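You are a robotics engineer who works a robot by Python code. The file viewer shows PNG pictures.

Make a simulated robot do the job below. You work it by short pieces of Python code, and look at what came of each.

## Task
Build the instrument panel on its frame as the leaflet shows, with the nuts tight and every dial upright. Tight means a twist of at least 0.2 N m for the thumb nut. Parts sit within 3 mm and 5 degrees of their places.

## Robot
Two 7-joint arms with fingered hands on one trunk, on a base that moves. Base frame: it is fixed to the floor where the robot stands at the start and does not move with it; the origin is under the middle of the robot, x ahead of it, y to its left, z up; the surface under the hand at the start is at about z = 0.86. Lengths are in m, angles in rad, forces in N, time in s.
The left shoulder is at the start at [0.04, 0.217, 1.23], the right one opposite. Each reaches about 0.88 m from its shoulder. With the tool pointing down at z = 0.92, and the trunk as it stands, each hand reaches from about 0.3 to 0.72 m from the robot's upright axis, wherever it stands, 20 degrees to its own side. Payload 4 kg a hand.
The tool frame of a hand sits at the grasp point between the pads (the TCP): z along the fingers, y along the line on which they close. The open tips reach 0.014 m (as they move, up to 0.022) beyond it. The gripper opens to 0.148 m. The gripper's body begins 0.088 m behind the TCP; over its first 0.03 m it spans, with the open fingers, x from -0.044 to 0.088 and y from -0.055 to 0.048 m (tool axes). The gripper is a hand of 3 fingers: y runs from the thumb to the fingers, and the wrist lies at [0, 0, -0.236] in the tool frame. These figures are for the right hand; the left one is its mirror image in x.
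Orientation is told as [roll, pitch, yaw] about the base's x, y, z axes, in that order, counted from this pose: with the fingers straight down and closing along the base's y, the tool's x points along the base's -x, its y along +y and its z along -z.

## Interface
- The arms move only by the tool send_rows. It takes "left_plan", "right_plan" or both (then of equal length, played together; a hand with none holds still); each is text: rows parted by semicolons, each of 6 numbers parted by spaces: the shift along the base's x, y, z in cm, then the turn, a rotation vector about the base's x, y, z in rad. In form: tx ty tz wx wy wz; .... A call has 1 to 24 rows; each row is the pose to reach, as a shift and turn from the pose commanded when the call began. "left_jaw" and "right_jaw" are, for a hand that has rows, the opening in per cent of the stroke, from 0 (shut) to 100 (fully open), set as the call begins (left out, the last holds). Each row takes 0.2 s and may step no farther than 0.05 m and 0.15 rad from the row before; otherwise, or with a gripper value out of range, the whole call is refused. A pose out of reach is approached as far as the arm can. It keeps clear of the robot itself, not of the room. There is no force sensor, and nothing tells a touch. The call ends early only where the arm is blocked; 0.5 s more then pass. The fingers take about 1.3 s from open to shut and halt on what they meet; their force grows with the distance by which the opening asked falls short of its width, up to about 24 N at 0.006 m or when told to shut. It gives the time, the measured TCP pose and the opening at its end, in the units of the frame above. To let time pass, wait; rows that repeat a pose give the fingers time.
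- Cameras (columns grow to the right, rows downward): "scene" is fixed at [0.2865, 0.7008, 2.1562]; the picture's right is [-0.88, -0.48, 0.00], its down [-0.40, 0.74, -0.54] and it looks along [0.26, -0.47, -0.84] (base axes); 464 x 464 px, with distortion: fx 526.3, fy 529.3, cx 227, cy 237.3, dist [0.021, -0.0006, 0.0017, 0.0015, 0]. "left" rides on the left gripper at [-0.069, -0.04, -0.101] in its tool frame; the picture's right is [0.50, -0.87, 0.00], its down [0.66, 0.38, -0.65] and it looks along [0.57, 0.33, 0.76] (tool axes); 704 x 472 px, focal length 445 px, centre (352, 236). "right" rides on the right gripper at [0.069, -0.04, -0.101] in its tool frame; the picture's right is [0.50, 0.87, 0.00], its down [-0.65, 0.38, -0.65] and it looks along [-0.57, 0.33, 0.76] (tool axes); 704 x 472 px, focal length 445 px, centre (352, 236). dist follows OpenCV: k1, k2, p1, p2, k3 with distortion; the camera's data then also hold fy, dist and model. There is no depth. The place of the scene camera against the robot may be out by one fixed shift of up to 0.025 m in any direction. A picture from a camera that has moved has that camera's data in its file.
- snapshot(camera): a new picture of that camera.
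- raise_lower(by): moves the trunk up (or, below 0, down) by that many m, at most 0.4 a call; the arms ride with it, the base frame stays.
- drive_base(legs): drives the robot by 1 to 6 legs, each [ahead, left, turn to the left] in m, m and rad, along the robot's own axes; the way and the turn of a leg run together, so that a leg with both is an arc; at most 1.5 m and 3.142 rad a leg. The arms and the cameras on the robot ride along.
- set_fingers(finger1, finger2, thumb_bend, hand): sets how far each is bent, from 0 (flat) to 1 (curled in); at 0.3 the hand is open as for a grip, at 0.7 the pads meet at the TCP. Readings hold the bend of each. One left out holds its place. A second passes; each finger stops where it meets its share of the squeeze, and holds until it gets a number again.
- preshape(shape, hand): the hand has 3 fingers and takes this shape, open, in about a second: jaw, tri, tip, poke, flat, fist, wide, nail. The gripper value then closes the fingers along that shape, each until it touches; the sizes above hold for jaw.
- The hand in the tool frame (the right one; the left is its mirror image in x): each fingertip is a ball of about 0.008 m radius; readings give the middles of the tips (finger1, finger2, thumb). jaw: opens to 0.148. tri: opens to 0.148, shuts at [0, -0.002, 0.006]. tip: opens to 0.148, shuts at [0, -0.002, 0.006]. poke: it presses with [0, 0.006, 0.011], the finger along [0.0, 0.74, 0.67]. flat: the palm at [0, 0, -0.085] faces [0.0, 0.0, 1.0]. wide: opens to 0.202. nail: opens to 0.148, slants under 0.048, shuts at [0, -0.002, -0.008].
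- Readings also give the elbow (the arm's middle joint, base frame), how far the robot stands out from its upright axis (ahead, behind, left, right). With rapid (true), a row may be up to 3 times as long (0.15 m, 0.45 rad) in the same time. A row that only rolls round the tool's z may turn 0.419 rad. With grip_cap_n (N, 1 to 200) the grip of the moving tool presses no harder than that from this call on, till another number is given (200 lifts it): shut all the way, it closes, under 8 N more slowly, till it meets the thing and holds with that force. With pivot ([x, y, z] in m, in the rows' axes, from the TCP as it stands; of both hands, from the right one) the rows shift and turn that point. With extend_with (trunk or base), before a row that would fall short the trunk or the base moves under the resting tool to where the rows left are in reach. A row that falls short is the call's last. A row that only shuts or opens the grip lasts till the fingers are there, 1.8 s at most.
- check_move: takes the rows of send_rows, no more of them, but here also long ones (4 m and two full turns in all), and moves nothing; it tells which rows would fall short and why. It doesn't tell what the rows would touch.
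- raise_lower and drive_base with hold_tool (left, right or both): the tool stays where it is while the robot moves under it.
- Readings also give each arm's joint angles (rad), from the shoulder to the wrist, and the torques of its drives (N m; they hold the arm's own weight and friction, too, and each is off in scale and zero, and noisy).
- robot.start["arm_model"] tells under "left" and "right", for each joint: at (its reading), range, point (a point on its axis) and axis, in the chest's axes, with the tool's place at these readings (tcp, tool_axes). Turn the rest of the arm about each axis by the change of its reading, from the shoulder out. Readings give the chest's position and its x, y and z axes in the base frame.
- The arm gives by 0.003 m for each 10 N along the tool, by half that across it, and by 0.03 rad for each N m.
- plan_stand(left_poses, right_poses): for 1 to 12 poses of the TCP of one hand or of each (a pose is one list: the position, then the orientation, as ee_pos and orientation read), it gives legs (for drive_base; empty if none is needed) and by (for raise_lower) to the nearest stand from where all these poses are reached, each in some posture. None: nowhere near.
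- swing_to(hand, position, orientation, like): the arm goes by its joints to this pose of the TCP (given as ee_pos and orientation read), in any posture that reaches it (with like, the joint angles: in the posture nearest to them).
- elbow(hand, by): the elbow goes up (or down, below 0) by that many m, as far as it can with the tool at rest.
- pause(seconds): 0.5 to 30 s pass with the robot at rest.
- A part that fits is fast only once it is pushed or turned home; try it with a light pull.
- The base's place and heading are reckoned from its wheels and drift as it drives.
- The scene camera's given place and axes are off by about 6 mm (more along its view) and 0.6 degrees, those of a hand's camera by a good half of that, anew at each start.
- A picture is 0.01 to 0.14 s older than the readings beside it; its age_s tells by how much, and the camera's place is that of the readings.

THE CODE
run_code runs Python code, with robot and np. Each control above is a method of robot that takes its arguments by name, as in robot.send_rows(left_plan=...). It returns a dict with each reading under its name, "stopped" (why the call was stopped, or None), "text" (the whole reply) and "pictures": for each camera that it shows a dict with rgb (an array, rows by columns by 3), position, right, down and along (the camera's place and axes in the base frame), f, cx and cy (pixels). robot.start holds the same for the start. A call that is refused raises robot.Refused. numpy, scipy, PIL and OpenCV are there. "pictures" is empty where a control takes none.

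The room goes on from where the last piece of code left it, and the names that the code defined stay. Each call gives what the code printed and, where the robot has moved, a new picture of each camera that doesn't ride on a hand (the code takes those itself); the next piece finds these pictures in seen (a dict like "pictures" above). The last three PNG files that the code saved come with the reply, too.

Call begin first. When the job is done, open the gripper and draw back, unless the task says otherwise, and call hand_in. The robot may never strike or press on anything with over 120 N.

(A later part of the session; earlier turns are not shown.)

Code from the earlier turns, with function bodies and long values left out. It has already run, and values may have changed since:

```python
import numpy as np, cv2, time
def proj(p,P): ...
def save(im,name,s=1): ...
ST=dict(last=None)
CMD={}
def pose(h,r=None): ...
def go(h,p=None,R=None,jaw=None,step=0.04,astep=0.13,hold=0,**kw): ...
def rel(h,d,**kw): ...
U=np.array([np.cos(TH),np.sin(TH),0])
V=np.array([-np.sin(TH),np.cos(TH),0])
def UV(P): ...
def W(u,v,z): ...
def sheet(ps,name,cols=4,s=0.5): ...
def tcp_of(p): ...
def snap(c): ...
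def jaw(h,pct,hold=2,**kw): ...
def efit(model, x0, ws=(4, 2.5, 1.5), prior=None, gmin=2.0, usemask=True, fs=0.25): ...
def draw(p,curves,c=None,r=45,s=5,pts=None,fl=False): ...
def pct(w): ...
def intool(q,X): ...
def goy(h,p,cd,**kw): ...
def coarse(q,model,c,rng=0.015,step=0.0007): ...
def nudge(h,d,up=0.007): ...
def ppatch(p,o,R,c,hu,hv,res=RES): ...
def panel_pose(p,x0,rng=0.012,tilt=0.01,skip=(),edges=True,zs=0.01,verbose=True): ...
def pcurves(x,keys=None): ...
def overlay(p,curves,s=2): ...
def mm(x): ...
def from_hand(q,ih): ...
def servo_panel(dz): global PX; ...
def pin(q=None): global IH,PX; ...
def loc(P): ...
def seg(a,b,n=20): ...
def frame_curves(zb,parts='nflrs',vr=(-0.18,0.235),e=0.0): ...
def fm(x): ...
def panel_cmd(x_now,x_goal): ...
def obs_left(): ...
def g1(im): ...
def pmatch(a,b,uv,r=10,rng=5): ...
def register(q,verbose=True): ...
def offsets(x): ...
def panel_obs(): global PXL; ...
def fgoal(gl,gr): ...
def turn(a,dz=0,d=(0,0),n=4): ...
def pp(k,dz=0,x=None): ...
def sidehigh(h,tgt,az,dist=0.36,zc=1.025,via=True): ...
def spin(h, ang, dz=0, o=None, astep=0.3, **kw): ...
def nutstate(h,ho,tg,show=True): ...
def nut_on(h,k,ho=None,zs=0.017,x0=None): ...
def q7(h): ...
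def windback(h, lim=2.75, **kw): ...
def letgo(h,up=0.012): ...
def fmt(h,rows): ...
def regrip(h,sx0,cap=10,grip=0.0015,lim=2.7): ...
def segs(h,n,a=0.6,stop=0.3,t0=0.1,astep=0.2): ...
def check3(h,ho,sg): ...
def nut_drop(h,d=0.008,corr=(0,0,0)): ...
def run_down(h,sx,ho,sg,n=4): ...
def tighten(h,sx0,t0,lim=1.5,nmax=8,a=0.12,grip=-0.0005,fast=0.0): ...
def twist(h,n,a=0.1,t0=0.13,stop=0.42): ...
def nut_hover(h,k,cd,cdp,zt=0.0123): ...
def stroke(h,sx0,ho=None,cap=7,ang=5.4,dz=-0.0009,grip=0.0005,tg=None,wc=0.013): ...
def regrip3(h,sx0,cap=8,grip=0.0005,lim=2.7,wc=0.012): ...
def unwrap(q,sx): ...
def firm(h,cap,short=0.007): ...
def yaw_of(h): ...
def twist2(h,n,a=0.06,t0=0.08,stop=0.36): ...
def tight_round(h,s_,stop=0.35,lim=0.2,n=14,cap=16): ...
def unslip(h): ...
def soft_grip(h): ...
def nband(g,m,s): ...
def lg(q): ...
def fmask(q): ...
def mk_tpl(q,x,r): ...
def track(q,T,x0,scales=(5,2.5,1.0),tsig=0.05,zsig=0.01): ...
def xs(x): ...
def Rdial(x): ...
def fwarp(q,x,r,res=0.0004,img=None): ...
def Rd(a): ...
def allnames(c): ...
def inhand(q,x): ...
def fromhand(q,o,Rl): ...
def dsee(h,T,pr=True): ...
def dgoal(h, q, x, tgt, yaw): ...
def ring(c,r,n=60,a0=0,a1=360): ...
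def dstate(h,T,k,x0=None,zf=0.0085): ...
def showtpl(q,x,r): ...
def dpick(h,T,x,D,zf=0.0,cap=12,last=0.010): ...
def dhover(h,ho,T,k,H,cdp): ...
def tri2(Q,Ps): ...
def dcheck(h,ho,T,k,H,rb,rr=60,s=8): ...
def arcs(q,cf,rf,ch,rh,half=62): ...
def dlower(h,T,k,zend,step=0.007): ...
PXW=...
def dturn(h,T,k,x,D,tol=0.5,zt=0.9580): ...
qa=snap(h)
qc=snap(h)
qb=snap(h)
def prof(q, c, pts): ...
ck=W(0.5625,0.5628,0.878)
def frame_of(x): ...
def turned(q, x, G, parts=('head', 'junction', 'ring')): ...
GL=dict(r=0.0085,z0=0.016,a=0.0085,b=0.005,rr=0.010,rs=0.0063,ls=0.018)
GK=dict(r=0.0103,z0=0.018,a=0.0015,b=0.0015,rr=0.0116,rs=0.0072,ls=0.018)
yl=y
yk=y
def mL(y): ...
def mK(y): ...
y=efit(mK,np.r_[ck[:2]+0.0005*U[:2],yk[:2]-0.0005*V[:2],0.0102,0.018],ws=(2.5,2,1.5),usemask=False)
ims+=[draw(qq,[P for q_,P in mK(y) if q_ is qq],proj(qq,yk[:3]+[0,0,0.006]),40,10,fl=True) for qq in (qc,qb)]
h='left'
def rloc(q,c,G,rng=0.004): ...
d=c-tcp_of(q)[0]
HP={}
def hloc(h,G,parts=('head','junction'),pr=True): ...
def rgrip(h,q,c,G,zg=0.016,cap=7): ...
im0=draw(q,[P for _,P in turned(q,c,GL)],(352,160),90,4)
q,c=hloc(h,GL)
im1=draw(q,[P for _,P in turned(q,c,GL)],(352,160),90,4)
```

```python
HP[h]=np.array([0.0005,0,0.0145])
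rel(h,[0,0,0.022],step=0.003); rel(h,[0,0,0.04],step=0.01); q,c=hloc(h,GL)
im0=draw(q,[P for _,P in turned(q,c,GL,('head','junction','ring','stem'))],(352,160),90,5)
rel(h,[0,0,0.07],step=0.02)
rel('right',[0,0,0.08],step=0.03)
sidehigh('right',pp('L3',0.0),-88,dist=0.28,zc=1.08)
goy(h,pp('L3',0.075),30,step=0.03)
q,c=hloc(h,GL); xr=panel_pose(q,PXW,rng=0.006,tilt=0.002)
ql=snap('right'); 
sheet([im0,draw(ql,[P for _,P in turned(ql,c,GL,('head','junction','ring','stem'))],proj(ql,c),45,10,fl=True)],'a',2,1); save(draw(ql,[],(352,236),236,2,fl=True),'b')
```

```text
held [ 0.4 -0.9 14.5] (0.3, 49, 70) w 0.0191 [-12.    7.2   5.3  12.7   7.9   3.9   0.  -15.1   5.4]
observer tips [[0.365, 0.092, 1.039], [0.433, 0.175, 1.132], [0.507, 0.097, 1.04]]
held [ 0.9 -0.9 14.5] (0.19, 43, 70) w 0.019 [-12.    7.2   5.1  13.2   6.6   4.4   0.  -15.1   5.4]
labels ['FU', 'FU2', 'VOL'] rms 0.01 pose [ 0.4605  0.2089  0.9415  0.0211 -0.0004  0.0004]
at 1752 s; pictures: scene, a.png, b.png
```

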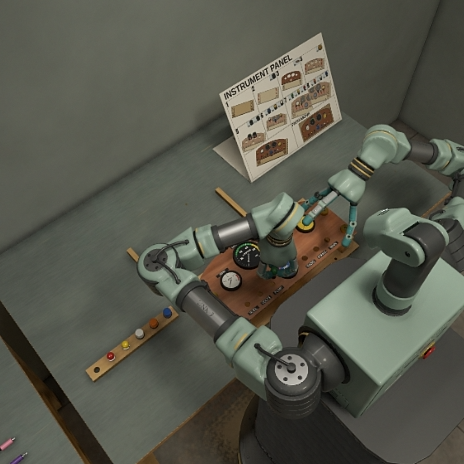

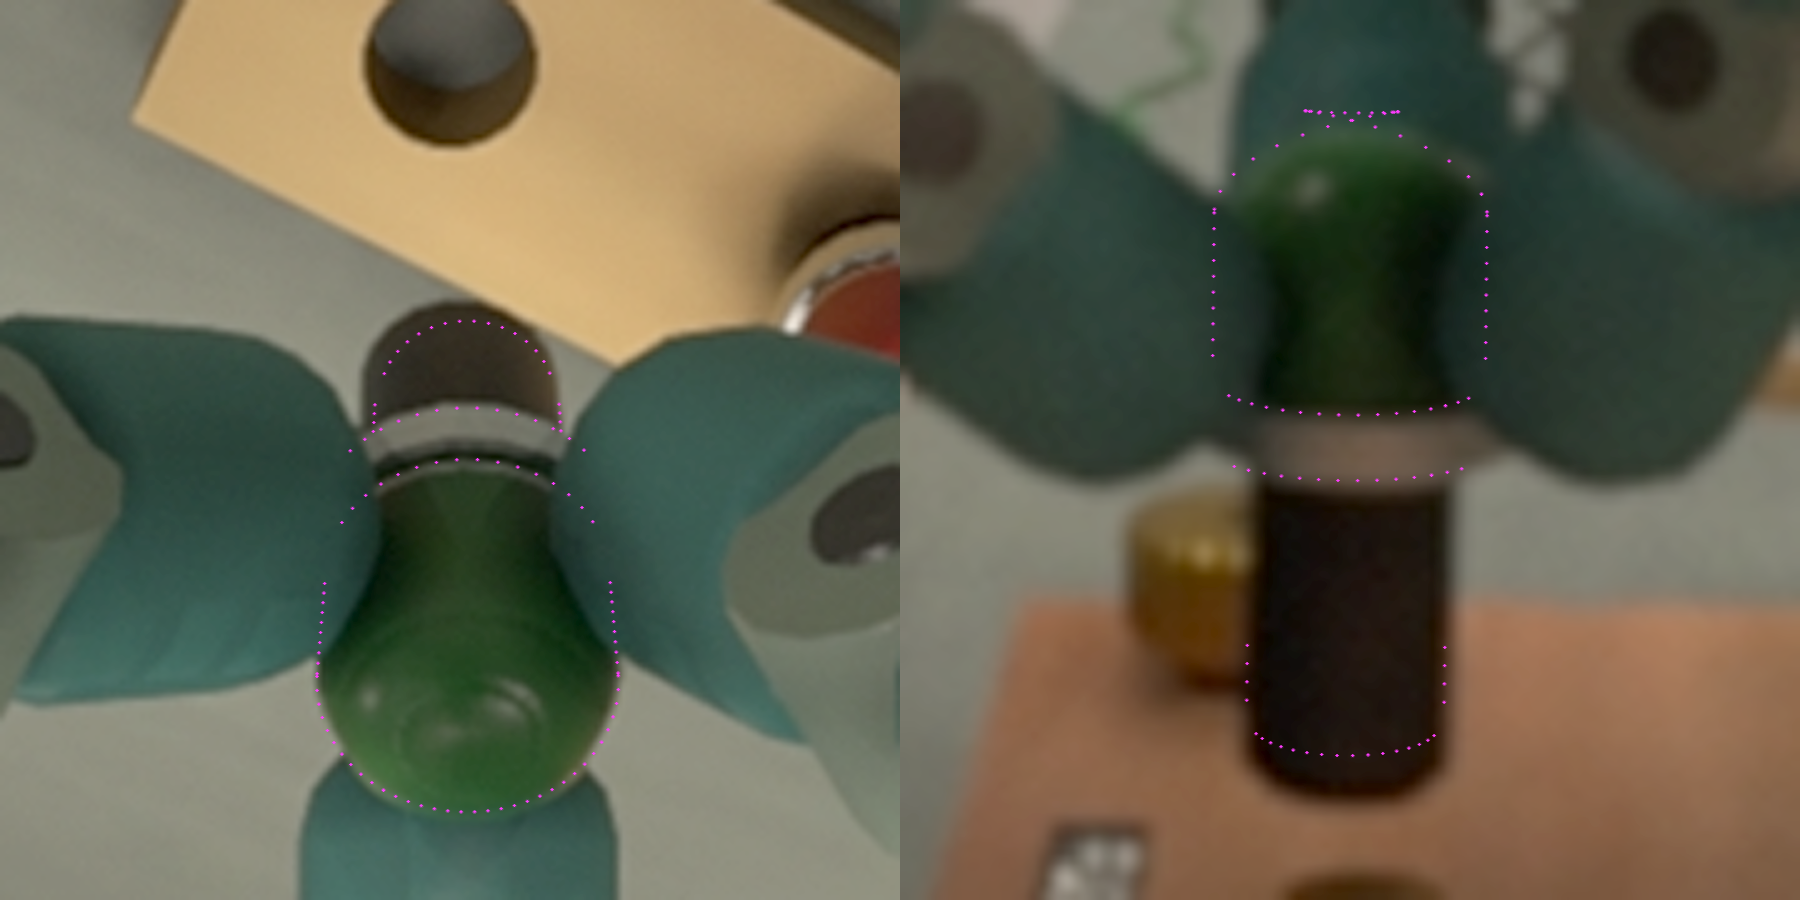

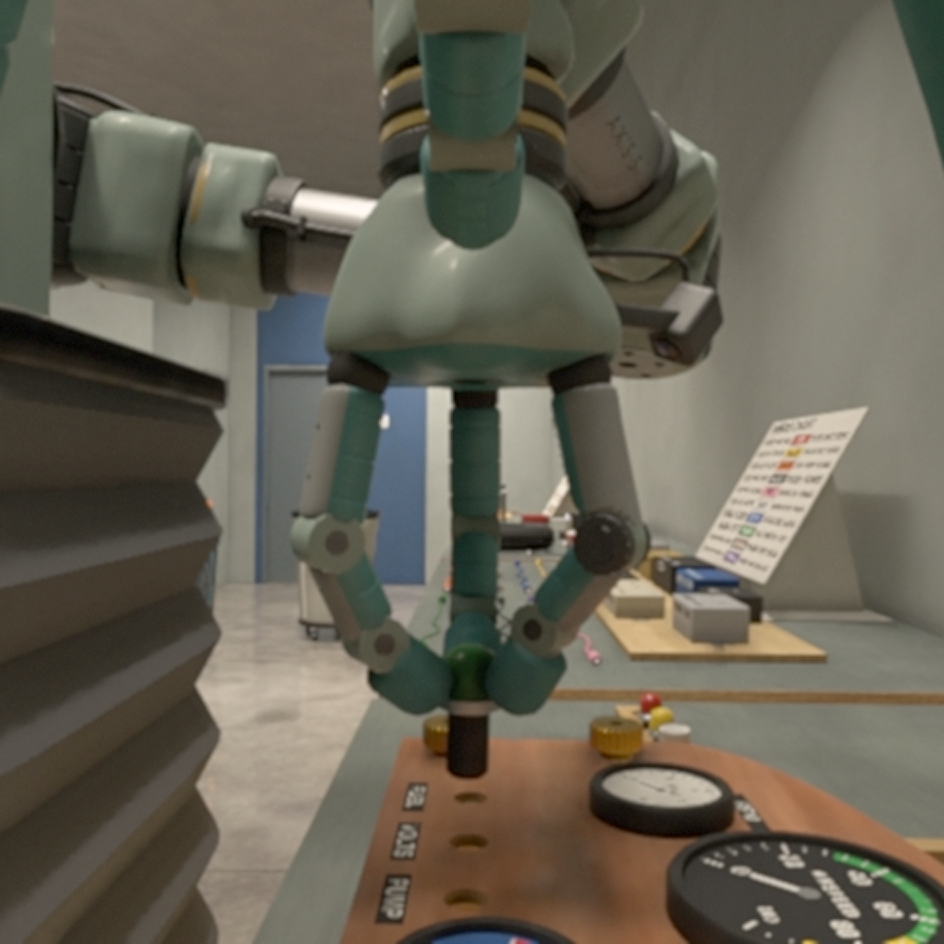

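```python
PXW=np.array(xr); PXW[2]=0.9422
GL['ls']=0.0203; GK['ls']=0.0203; GL['rs']=0.0064
def scheck(h,ho,k,G,rh,gap=None):
    q,c=hloc(h,G,pr=False); ql=snap(ho); foot=c-[0,0,G['ls']]
    hole=pp(k,0)
    cam=np.array(q['position']); a=UV(cam-foot); a0=np.degrees(np.arctan2(a[1],a[0]))
    foot=coarse(q,lambda c_:[(q,ring(c_,G['rs']-0.0002,30,a0-85,a0+85))],foot,rng=0.002,step=0.0004)
    hole=coarse(q,lambda c_:[(q,ring(c_,rh,30,a0-80,a0+80))],hole,rng=0.0022,step=0.0004)
    d,cs=arcs(q,foot,G['rs']-0.0002,hole,rh,half=78); print('foot-hole',UV(d)*1000,'side px/mm',round(16*0.445/np.linalg.norm(np.array(ql['position'])-foot),2),'right=',UV(-np.array(ql['right'])).round(2))
    sheet([draw(q,cs,proj(q,foot),48,10),draw(ql,[],proj(ql,pp(k,0.008)),30,16,fl=True)],'a',2,1); return q,c,d
def shover(h,ho,k,G,rh,gap=0.009):
    q,c=hloc(h,G); d=pp(k,G['ls']+gap+0.01)-c; rel(h,d,step=0.01)
    q,c=hloc(h,G,pr=False); d=pp(k,G['ls']+gap)-c; rel(h,d,step=0.0035); return scheck(h,ho,k,G,rh)
q,c,d=shover(h,'right','L3',GL,0.00713)
```

```text
held [ 0.9 -0.9 14.5] (0.15, 39, 70) w 0.019 [-12.    7.2   5.1  13.2   6.6   4.4   0.  -15.1   5.4]
  arc [ 0.12 -0.02] (0.22, 40, 40)
  arc [0.2  0.01] (0.11, 40, 40)
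  foot-hole lateral 1.31 along [-0.51  0.86  0.  ] radial 0.13
foot-hole [-0.5  1.2  8.5] side px/mm 22.82 right= [1.   0.04 0.01]
at 1754 s; pictures: scene, a.png
```

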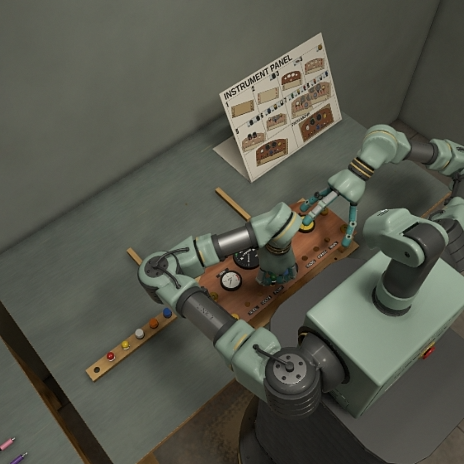

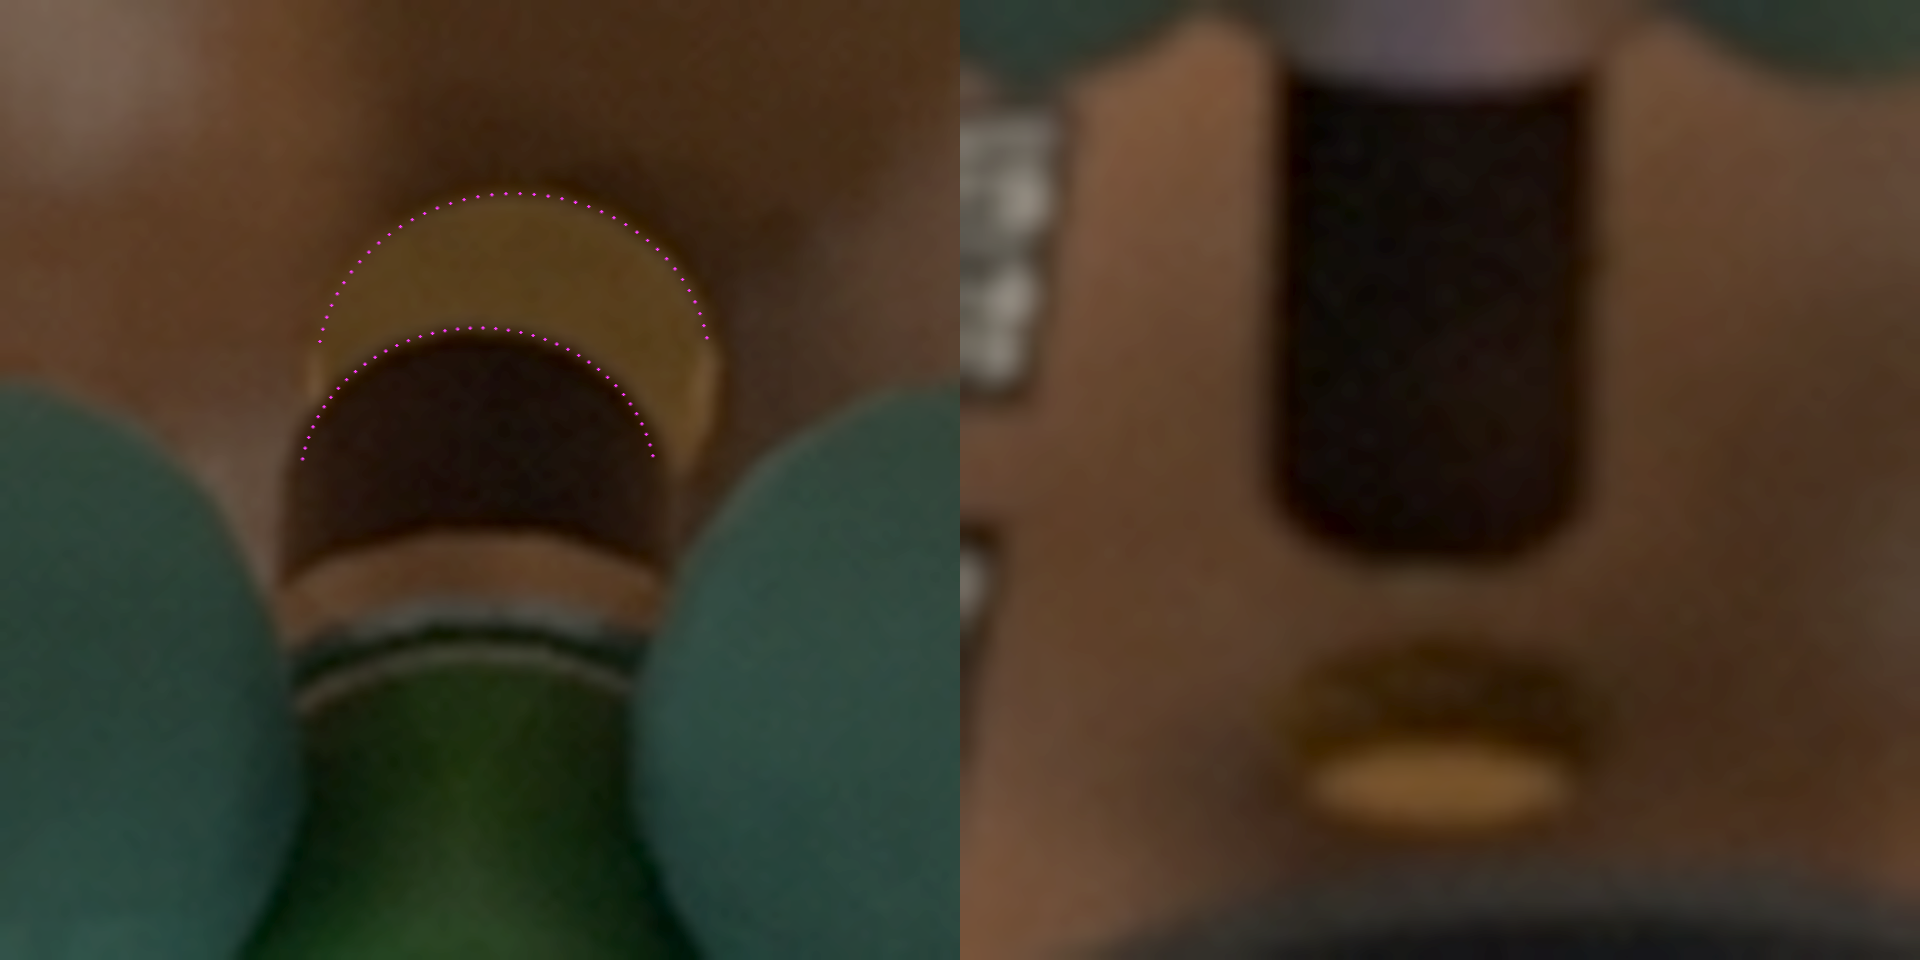

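```python
nudge(h,W(0.00045,-0.0012,-0.0065)); q,c,d=scheck(h,'right','L3',GL,0.00713)
```

```text
arc [-0.25  0.32] (0.23, 40, 40)
  arc [-0.4  -0.47] (0.13, 39, 40)
  foot-hole lateral -0.10 along [-0.5   0.87  0.  ] radial 1.89
foot-hole [1.7 0.9 1.7] side px/mm 22.78 right= [1.   0.04 0.01]
at 1755 s; pictures: scene, a.png
```

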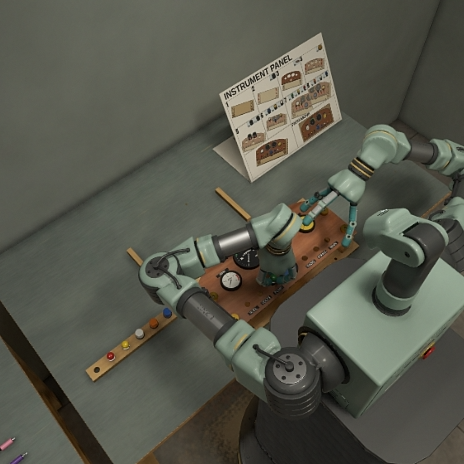

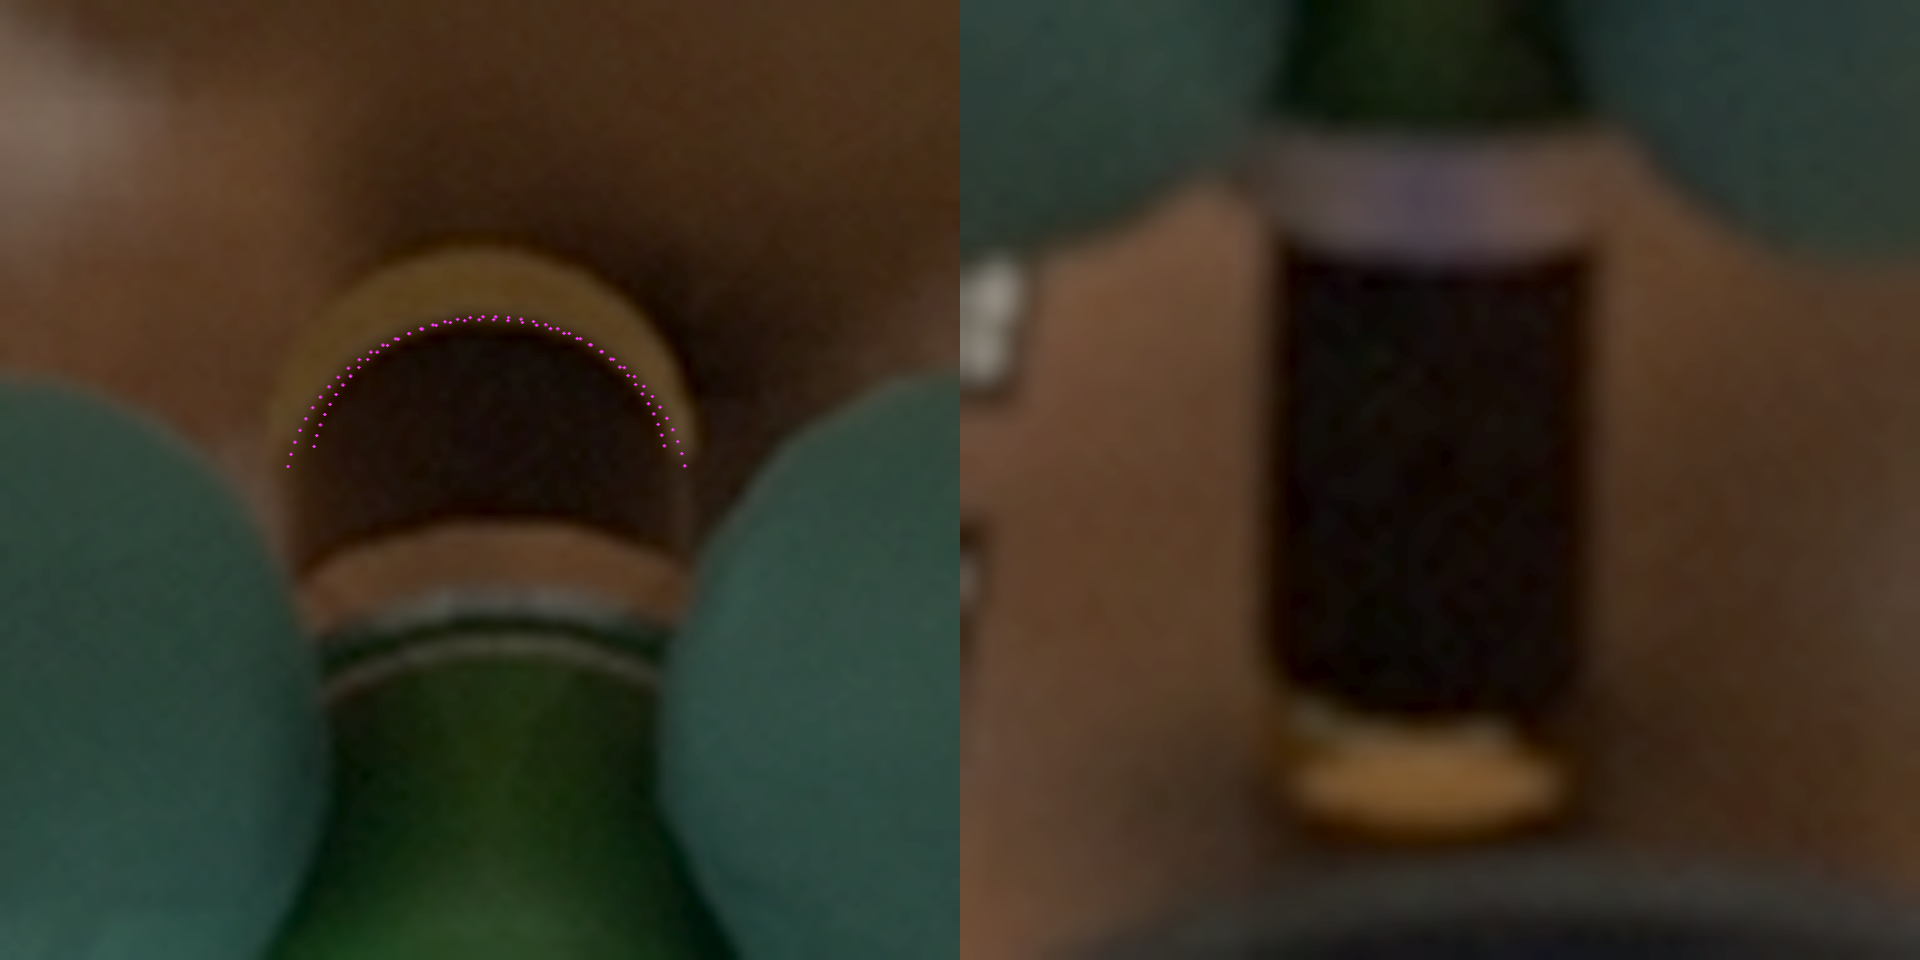

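```python
def slower(h,ho,k,G,zend,steps=(0.005,0.006,0.006,0.006,0.006)):
    q,c=hloc(h,G,pr=False); o0=intool(q,c)
    for s in steps:
        left=CMD[h][0][2]-zend
        if left<0.0003: break
        rel(h,[0,0,-min(s,left)],step=0.002,free=False); q,c=hloc(h,G); o=intool(q,c)
        lag=tcp_of(q)[0][2]-CMD[h][0][2]; print('    z',round(tcp_of(q)[0][2],4),'lag',round(lag*1000,1),ST['last'][h+'_joint torques'])
        if np.hypot(*(o-o0)[:2])>0.0013 or lag>0.0025: print('CHANGED'); break
    ql=snap(ho); sheet([draw(q,[],(352,170),80,6),draw(ql,[],proj(ql,pp(k,0.008)),40,12,fl=True)],'a',2,0.8)
slower(h,'right','L3',GL,0.9422+0.0152)
```

```text
held [ 1.4 -0.3 14.5] (0.53, 38, 70) w 0.0184 [ -9.8   5.2   3.9  11.9   5.5   3.8   0.  -13.    3.7]
    z 0.9744 lag 0.5 [15.8, -1.26, 5.11, 1.19, -0.28, -0.13, 0.15]
held [ 1.2 -0.1 14.5] (0.49, 43, 70) w 0.0176 [ -9.8   5.2   3.9  10.9   5.5   3.9   0.  -13.    3.7]
    z 0.9688 lag 0.8 [15.95, -1.38, 4.85, 0.9, -0.35, -0.11, 0.2]
held [ 1.2  0.1 14.5] (0.48, 46, 70) w 0.0166 [ -9.8   5.2   3.9  10.9   5.5   3.9  -0.1 -12.1   4.2]
    z 0.9626 lag 0.7 [15.97, -1.72, 5.17, 1.03, -0.31, -0.12, 0.1]
held [ 1.5 -0.3 14.5] (0.38, 53, 70) w 0.0163 [ -9.8   5.2   3.9  10.9   5.5   3.9  -0.1 -12.1   4.2]
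    z 0.9575 lag 0.1 [16.21, -2.03, 5.2, 0.85, -0.79, -0.33, 0.18]
at 1759 s; pictures: scene, a.png
```

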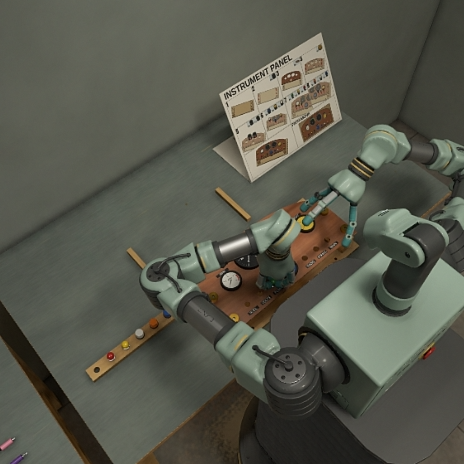

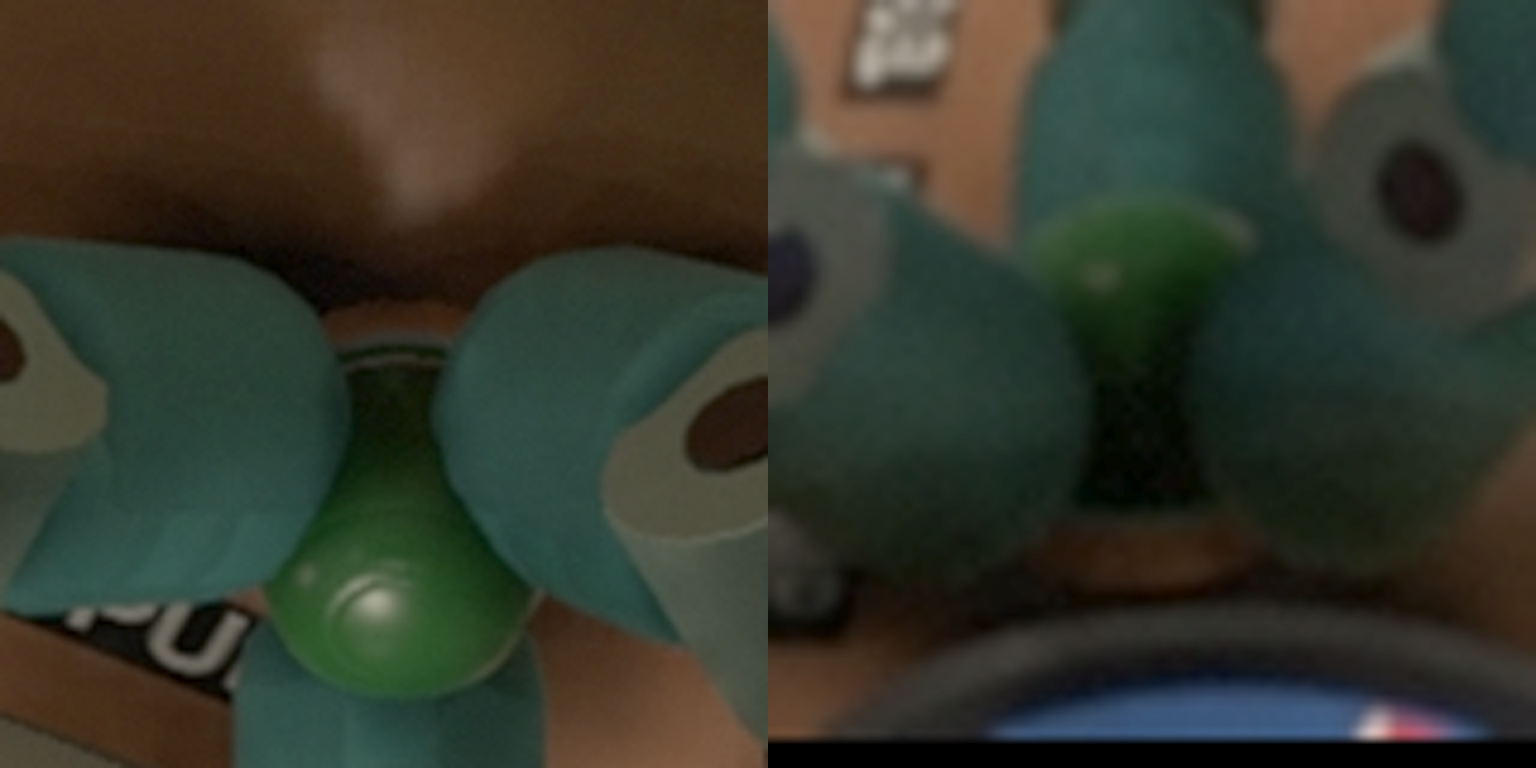

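```python
def srelease(h,ho,k,G):
    jaw(h,pct(2*G['r']+0.009),hold=3); rel(h,[0,0,0.03],step=0.005)
    q=snap(h); c=rloc(q,pp(k,0),G,0.002); print('off',UV(c-pp(k,0))*1000); ql=snap(ho)
    sheet([draw(q,[P for _,P in turned(q,c,G)],proj(q,c),60,8),draw(ql,[],proj(ql,pp(k,0.008)),40,12,fl=True)],'a',2,0.8)
srelease(h,'right','L3',GL)
```

```text
part [0.4299 0.2678 0.9422] rel [-0.3 -1.1 45.4] (0.44, 60, 70) 0.199
off [-0.4 -0.6  0. ]
at 1762 s; pictures: scene, a.png
```

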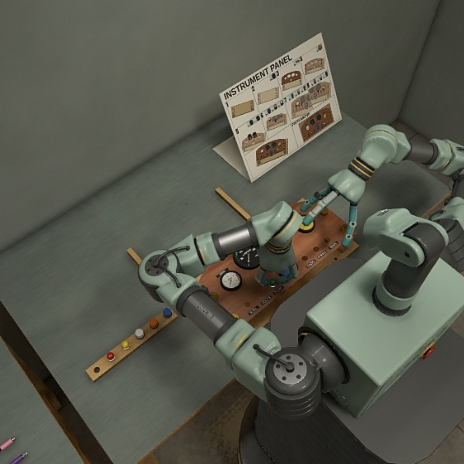

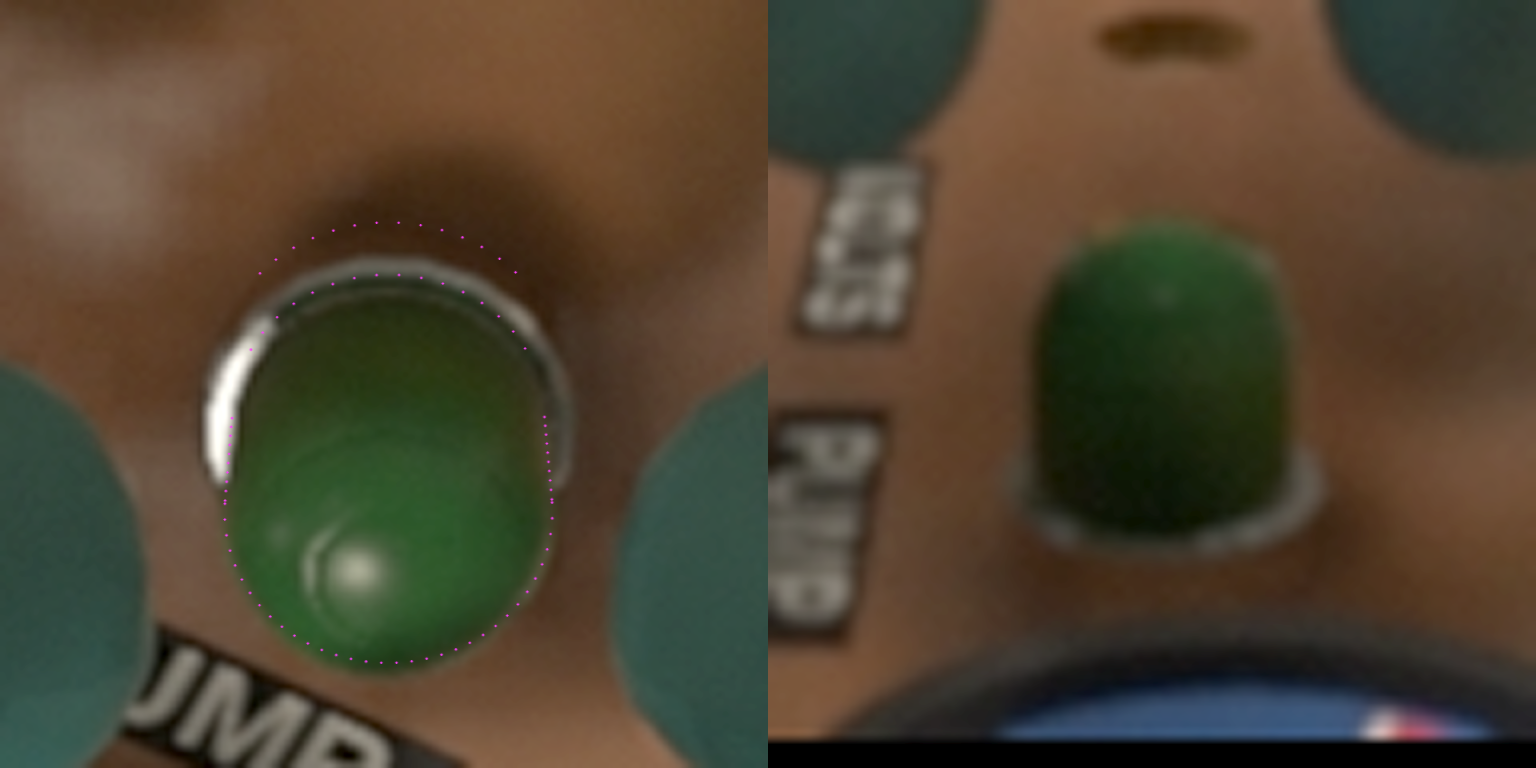

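```python
def rfetch(h,c0,G,cd,zg=0.016,wopen=None):
    D=2*G['r']; p=pose(h)[0]
    if p[2]<1.03: rel(h,[0,0,1.04-p[2]],step=0.02)
    goy(h,np.r_[c0[:2],1.02],cd,step=0.04,jaw=pct(wopen or D+0.012)); go(h,c0+[0,0,0.052],step=0.015)
    q=snap(h); c=rloc(q,c0,G,0.005); assert coarse.s>0.1
    d=c-tcp_of(q)[0]; rel(h,[d[0],d[1],d[2]+0.036],step=0.008)
    q=snap(h); c=rloc(q,c,G,0.002); assert coarse.s>0.1; im0=draw(q,[P for _,P in turned(q,c,G)],(352,160),90,4)
    q,c=rgrip(h,q,c,G,zg); im1=draw(q,[P for _,P in turned(q,c,G)],(352,160),90,4)
    rel(h,[0,0,0.024],step=0.003); rel(h,[0,0,0.04],step=0.01); q,c=hloc(h,G); im2=draw(q,[P for _,P in turned(q,c,G,('head','junction','ring','stem'))],(352,160),90,4)
    sheet([im0,im1,im2],'a',3,0.8)
rfetch('left',W(0.5585,0.6975,0.882),GL,30)
```

```text
part [0.5587 0.6979 0.882 ] rel [ 0.  -1.4 51.9] (0.44, 63, 70) 0.193
part [0.5587 0.6975 0.882 ] rel [-1.3  0.1 35. ] (0.47, 64, 70) 0.183
part [0.5587 0.6987 0.882 ] rel [ 1.6 -0.3 17.9] (0.34, 58, 70) 0.183
held [ 2.2  0.2 17.9] (0.81, 68, 70) w 0.0217 [-15.8   9.4   6.3  16.2   9.    5.7   0.2 -18.6   5.9]
held [ 1.8  0.3 17.9] (0.22, 49, 70) w 0.0206 [-13.    7.2   3.6  13.1   7.6   4.4  -0.5 -15.6   4.9]
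held [ 1.5  0.3 17.9] (0.17, 37, 70) w 0.018 [-13.5   7.2   4.7  13.3   8.    5.4  -0.8 -15.    4.6]
held [ 1.5  0.2 17.9] (0.23, 40, 70) w 0.018 [-13.5   7.2   4.7  13.3   8.    5.4  -0.8 -15.    4.6]
held [ 1.5  0.3 17.9] (0.19, 37, 70) w 0.018 [-13.5   7.2   4.7  13.3   8.    5.4  -0.8 -15.    4.6]
at 1778 s; pictures: scene, a.png
```

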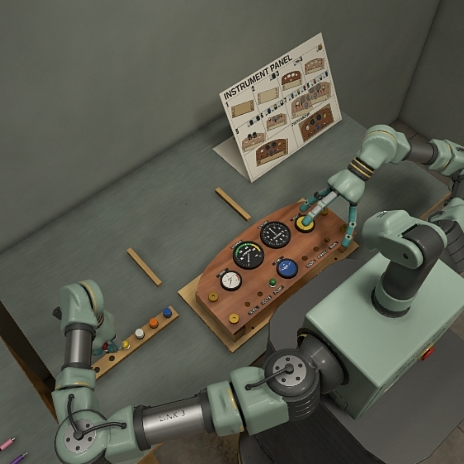

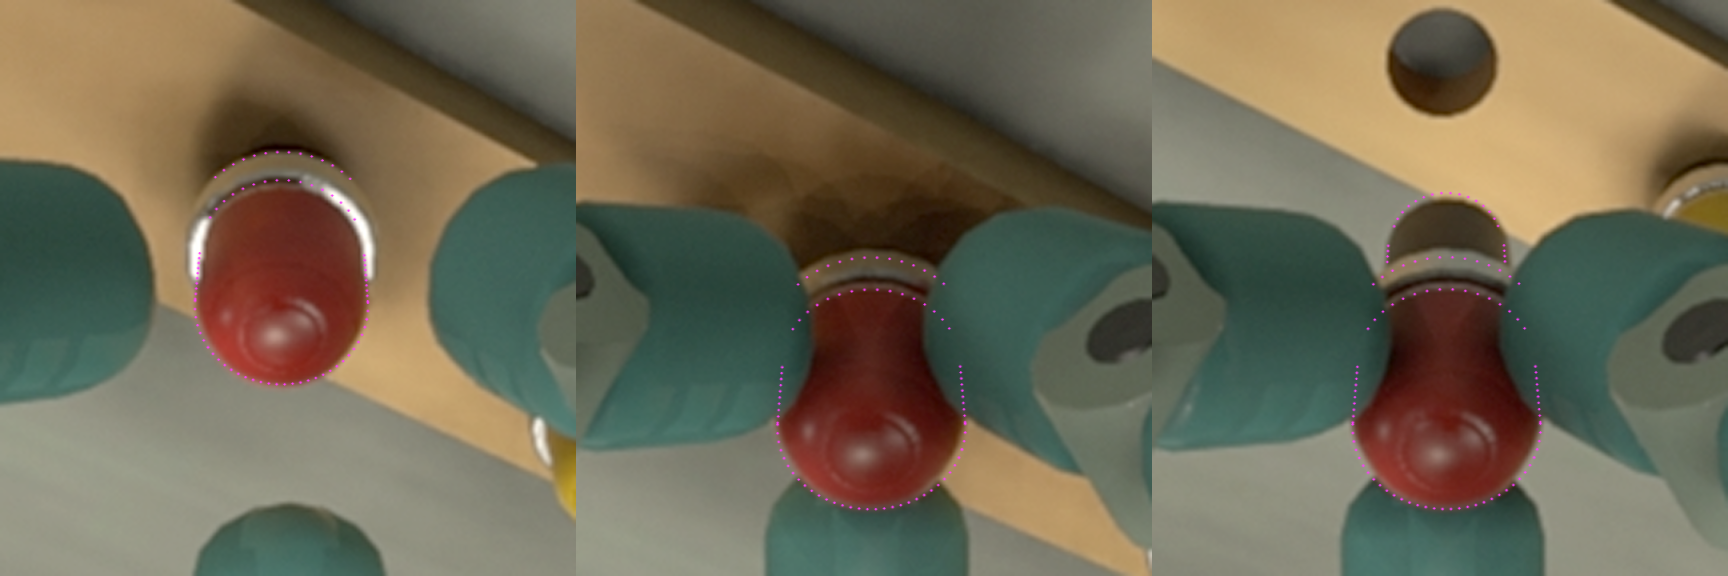

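```python
def reray(h,G):
    # slide the in-hand estimate along the camera ray until it lies near the hand's middle
    q,c=hloc(h,G,pr=False); cam=intool(q,np.array(q['position'])); o=intool(q,c); e=cam[:2]/np.linalg.norm(cam[:2]); t=-(o[:2]@e)/((cam-o)[:2]@e); HP[h]=o+t*(cam-o); print('in hand',(HP[h]*1000).round(1))
reray(h,GL)
rel(h,[0,0,0.07],step=0.02)
sidehigh('right',pp('L1',0.0),-78,dist=0.30,zc=1.08)
goy(h,pp('L1',0.080),20,step=0.03)
q,c,d=shover(h,'right','L1',GL,0.00713)
```

```text
in hand [ 0.3 -0.4 15.7]
observer tips [[0.399, 0.152, 1.039], [0.451, 0.245, 1.132], [0.538, 0.182, 1.04]]
held [ 0.1 -0.9 15.7] (0.38, 43, 70) w 0.0187 [-13.8   6.9   4.2  12.9   7.    5.2  -0.8 -15.    4.6]
  arc [0.04 0.43] (0.14, 40, 40)
  arc [0.09 0.35] (0.12, 40, 40)
  foot-hole lateral -1.42 along [-0.36  0.93  0.  ] radial 0.22
foot-hole [ 0.7 -1.2  8.9] side px/mm 21.75 right= [0.98 0.21 0.01]
at 1791 s; pictures: scene, a.png
```

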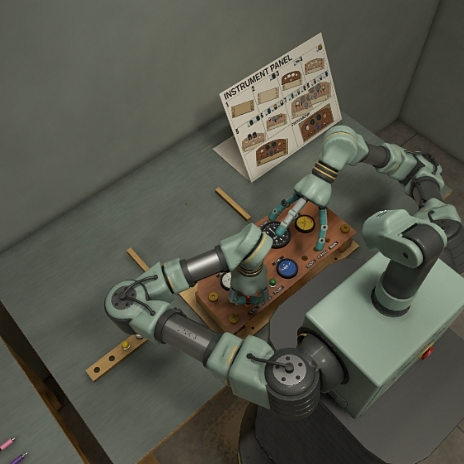

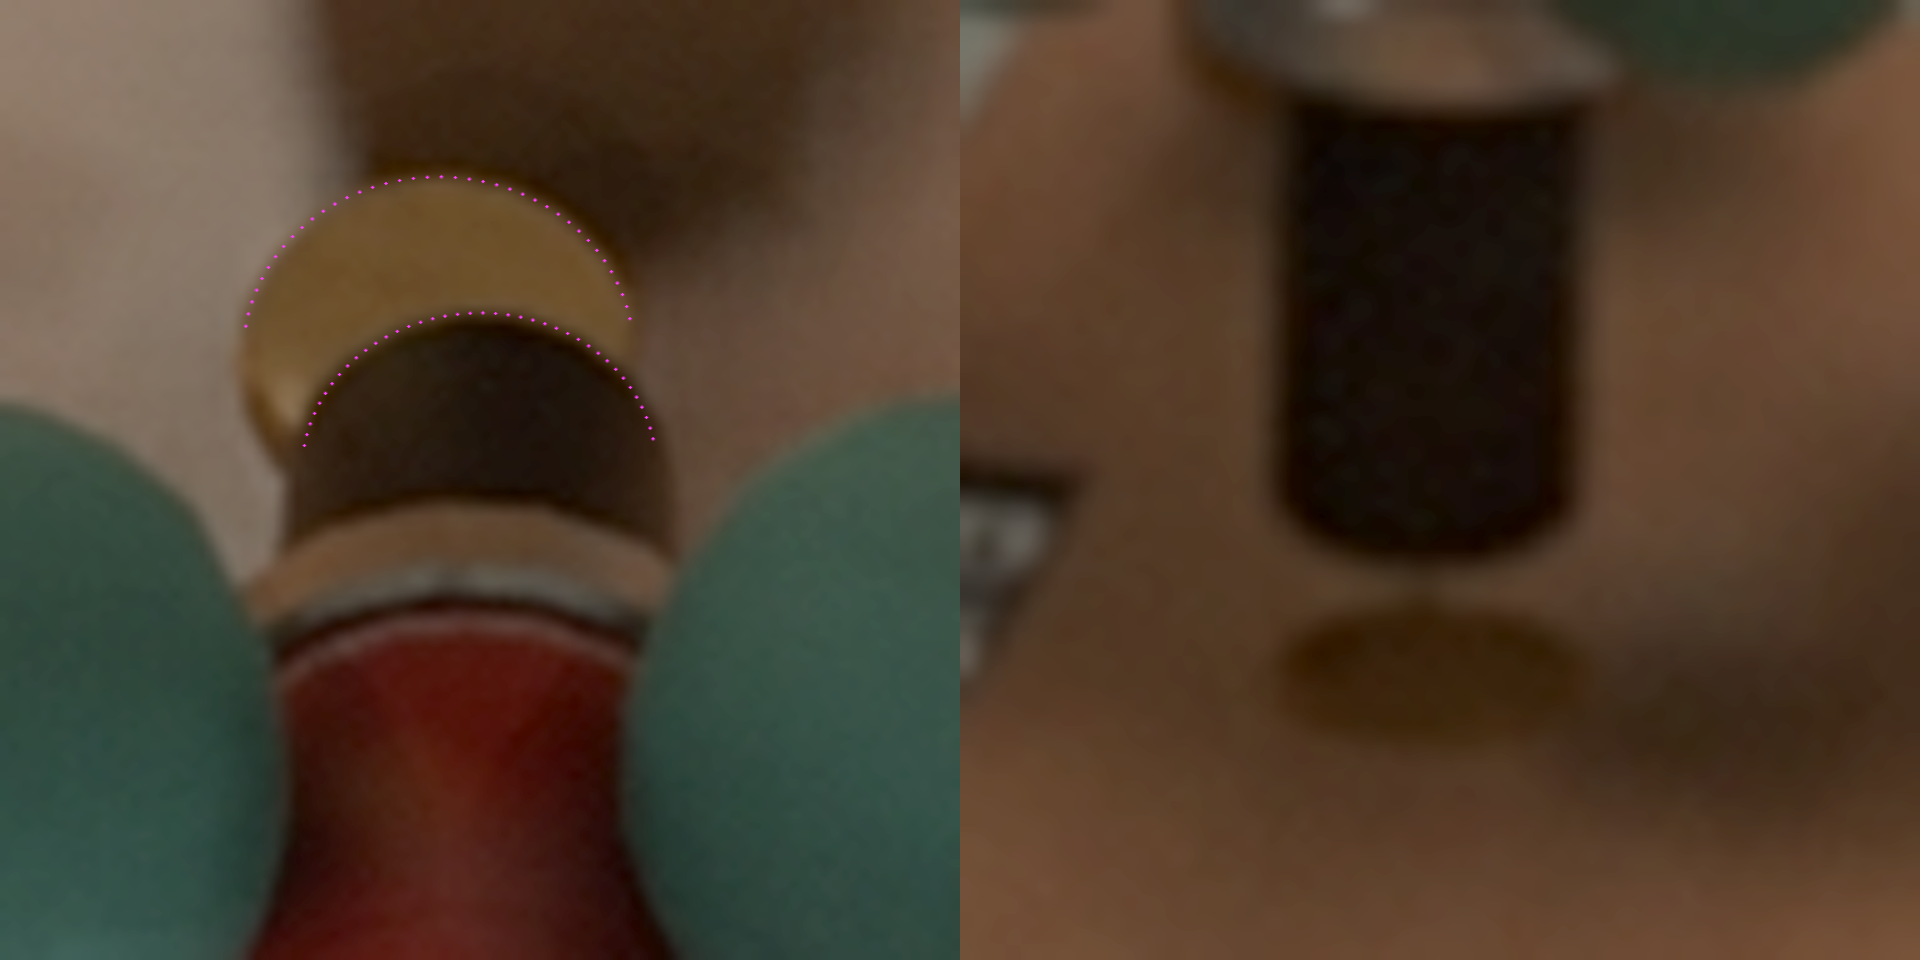

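```python
nudge(h,W(0.0,0.00155,-0.0058)); q,c,d=scheck(h,'right','L1',GL,0.00713)
```

```text
arc [-0.19  0.13] (0.2, 38, 40)
  arc [-0.14 -0.56] (0.12, 40, 40)
  foot-hole lateral -0.10 along [-0.36  0.93 -0.  ] radial 2.82
foot-hole [2.7 0.9 3.5] side px/mm 21.45 right= [0.98 0.21 0.01]
at 1793 s; pictures: scene, a.png
```

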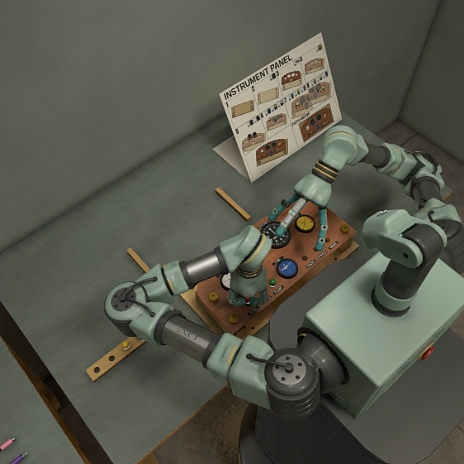

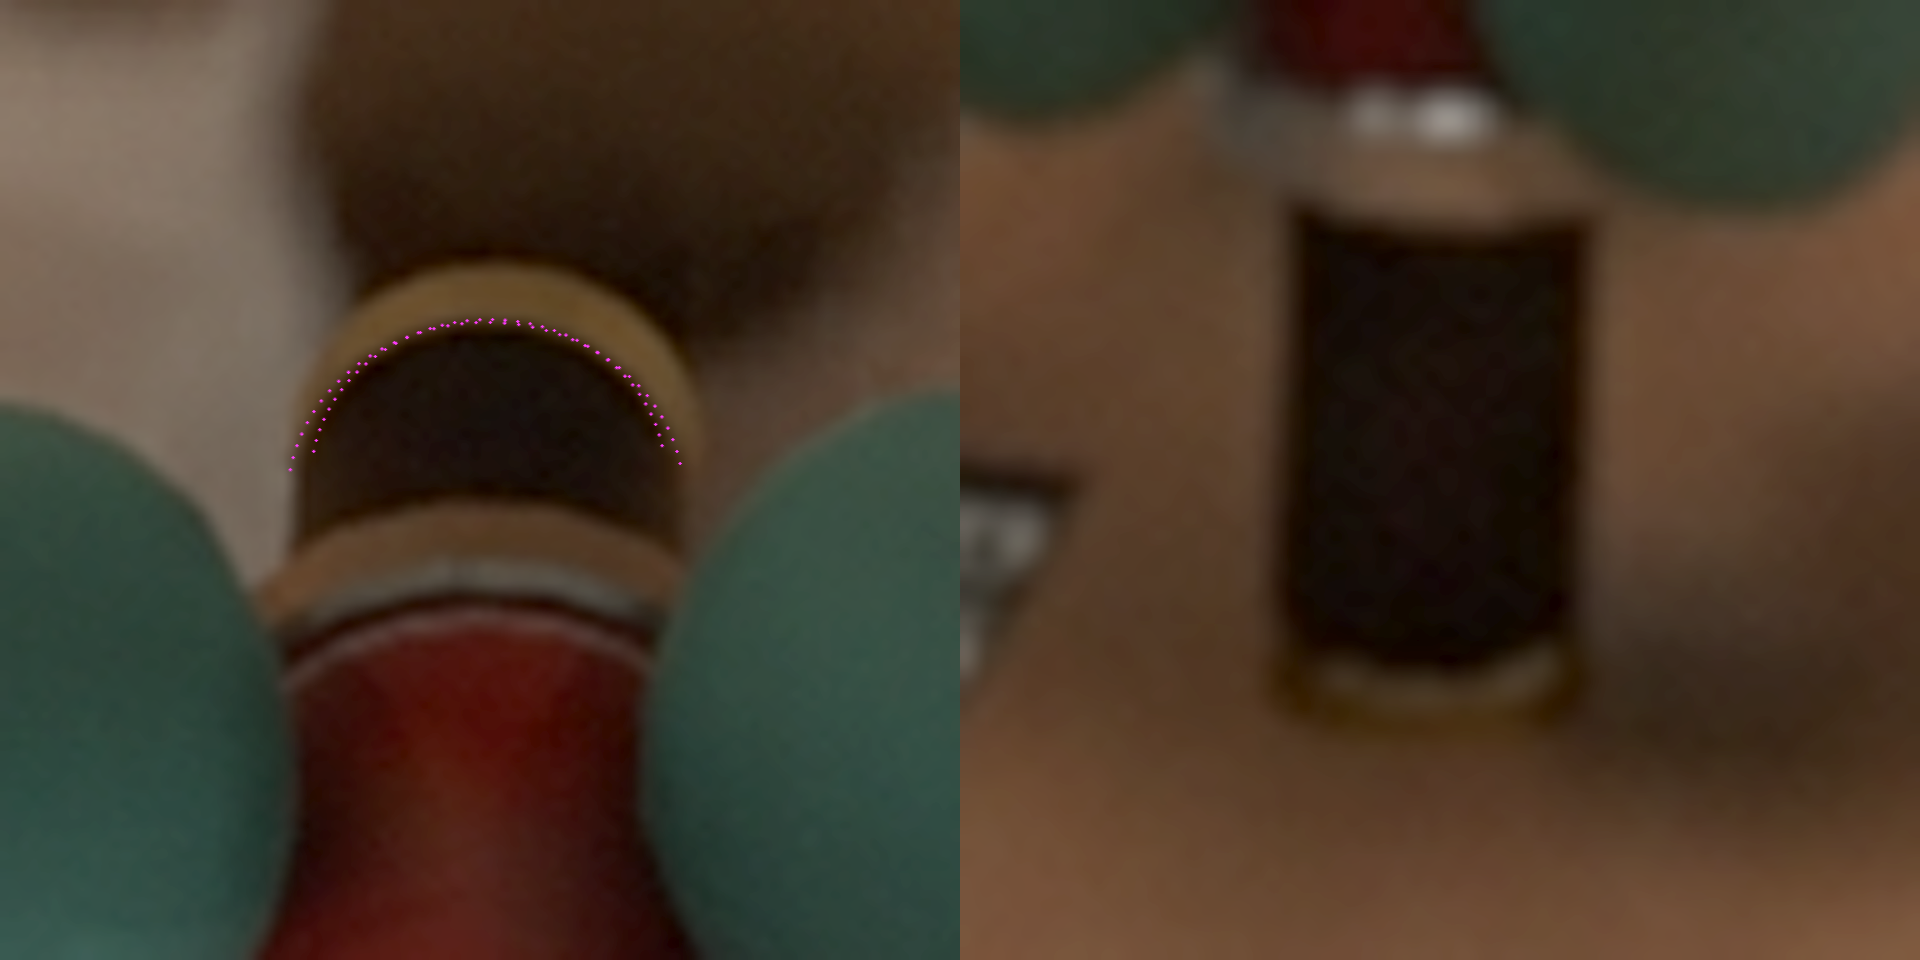

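```python
slower(h,'right','L1',GL,0.9422+0.0162)
```

```text
held [-0.3 -0.9 15.7] (0.4, 38, 70) w 0.0189 [-10.8   7.2   3.6  12.2   6.5   4.    0.7 -14.    4.3]
    z 0.9763 lag 0.4 [15.43, 0.07, 4.48, 1.38, -0.1, 0.13, 0.16]
held [-0.3 -0.5 15.7] (0.58, 48, 70) w 0.0189 [-10.8   7.2   3.6  12.2   6.5   4.    0.7 -14.    4.3]
    z 0.9704 lag 0.5 [15.14, 0.21, 4.27, 1.39, -0.1, 0.17, 0.19]
held [-0.3 -0.5 15.7] (0.42, 46, 70) w 0.0189 [-10.8   7.2   3.6  12.2   6.5   4.    0.7 -14.    4.3]
    z 0.9637 lag -0.2 [15.15, -0.62, 4.26, 0.9, -0.21, 0.15, 0.1]
held [ 0.4 -0.5 15.7] (0.65, 46, 70) w 0.0189 [-10.8   7.2   3.6  12.2   6.5   4.    0.7 -14.    4.3]
    z 0.9593 lag 0.9 [15.28, -0.49, 4.16, 0.98, -0.22, 0.25, 0.14]
at 1797 s; pictures: scene, a.png
```

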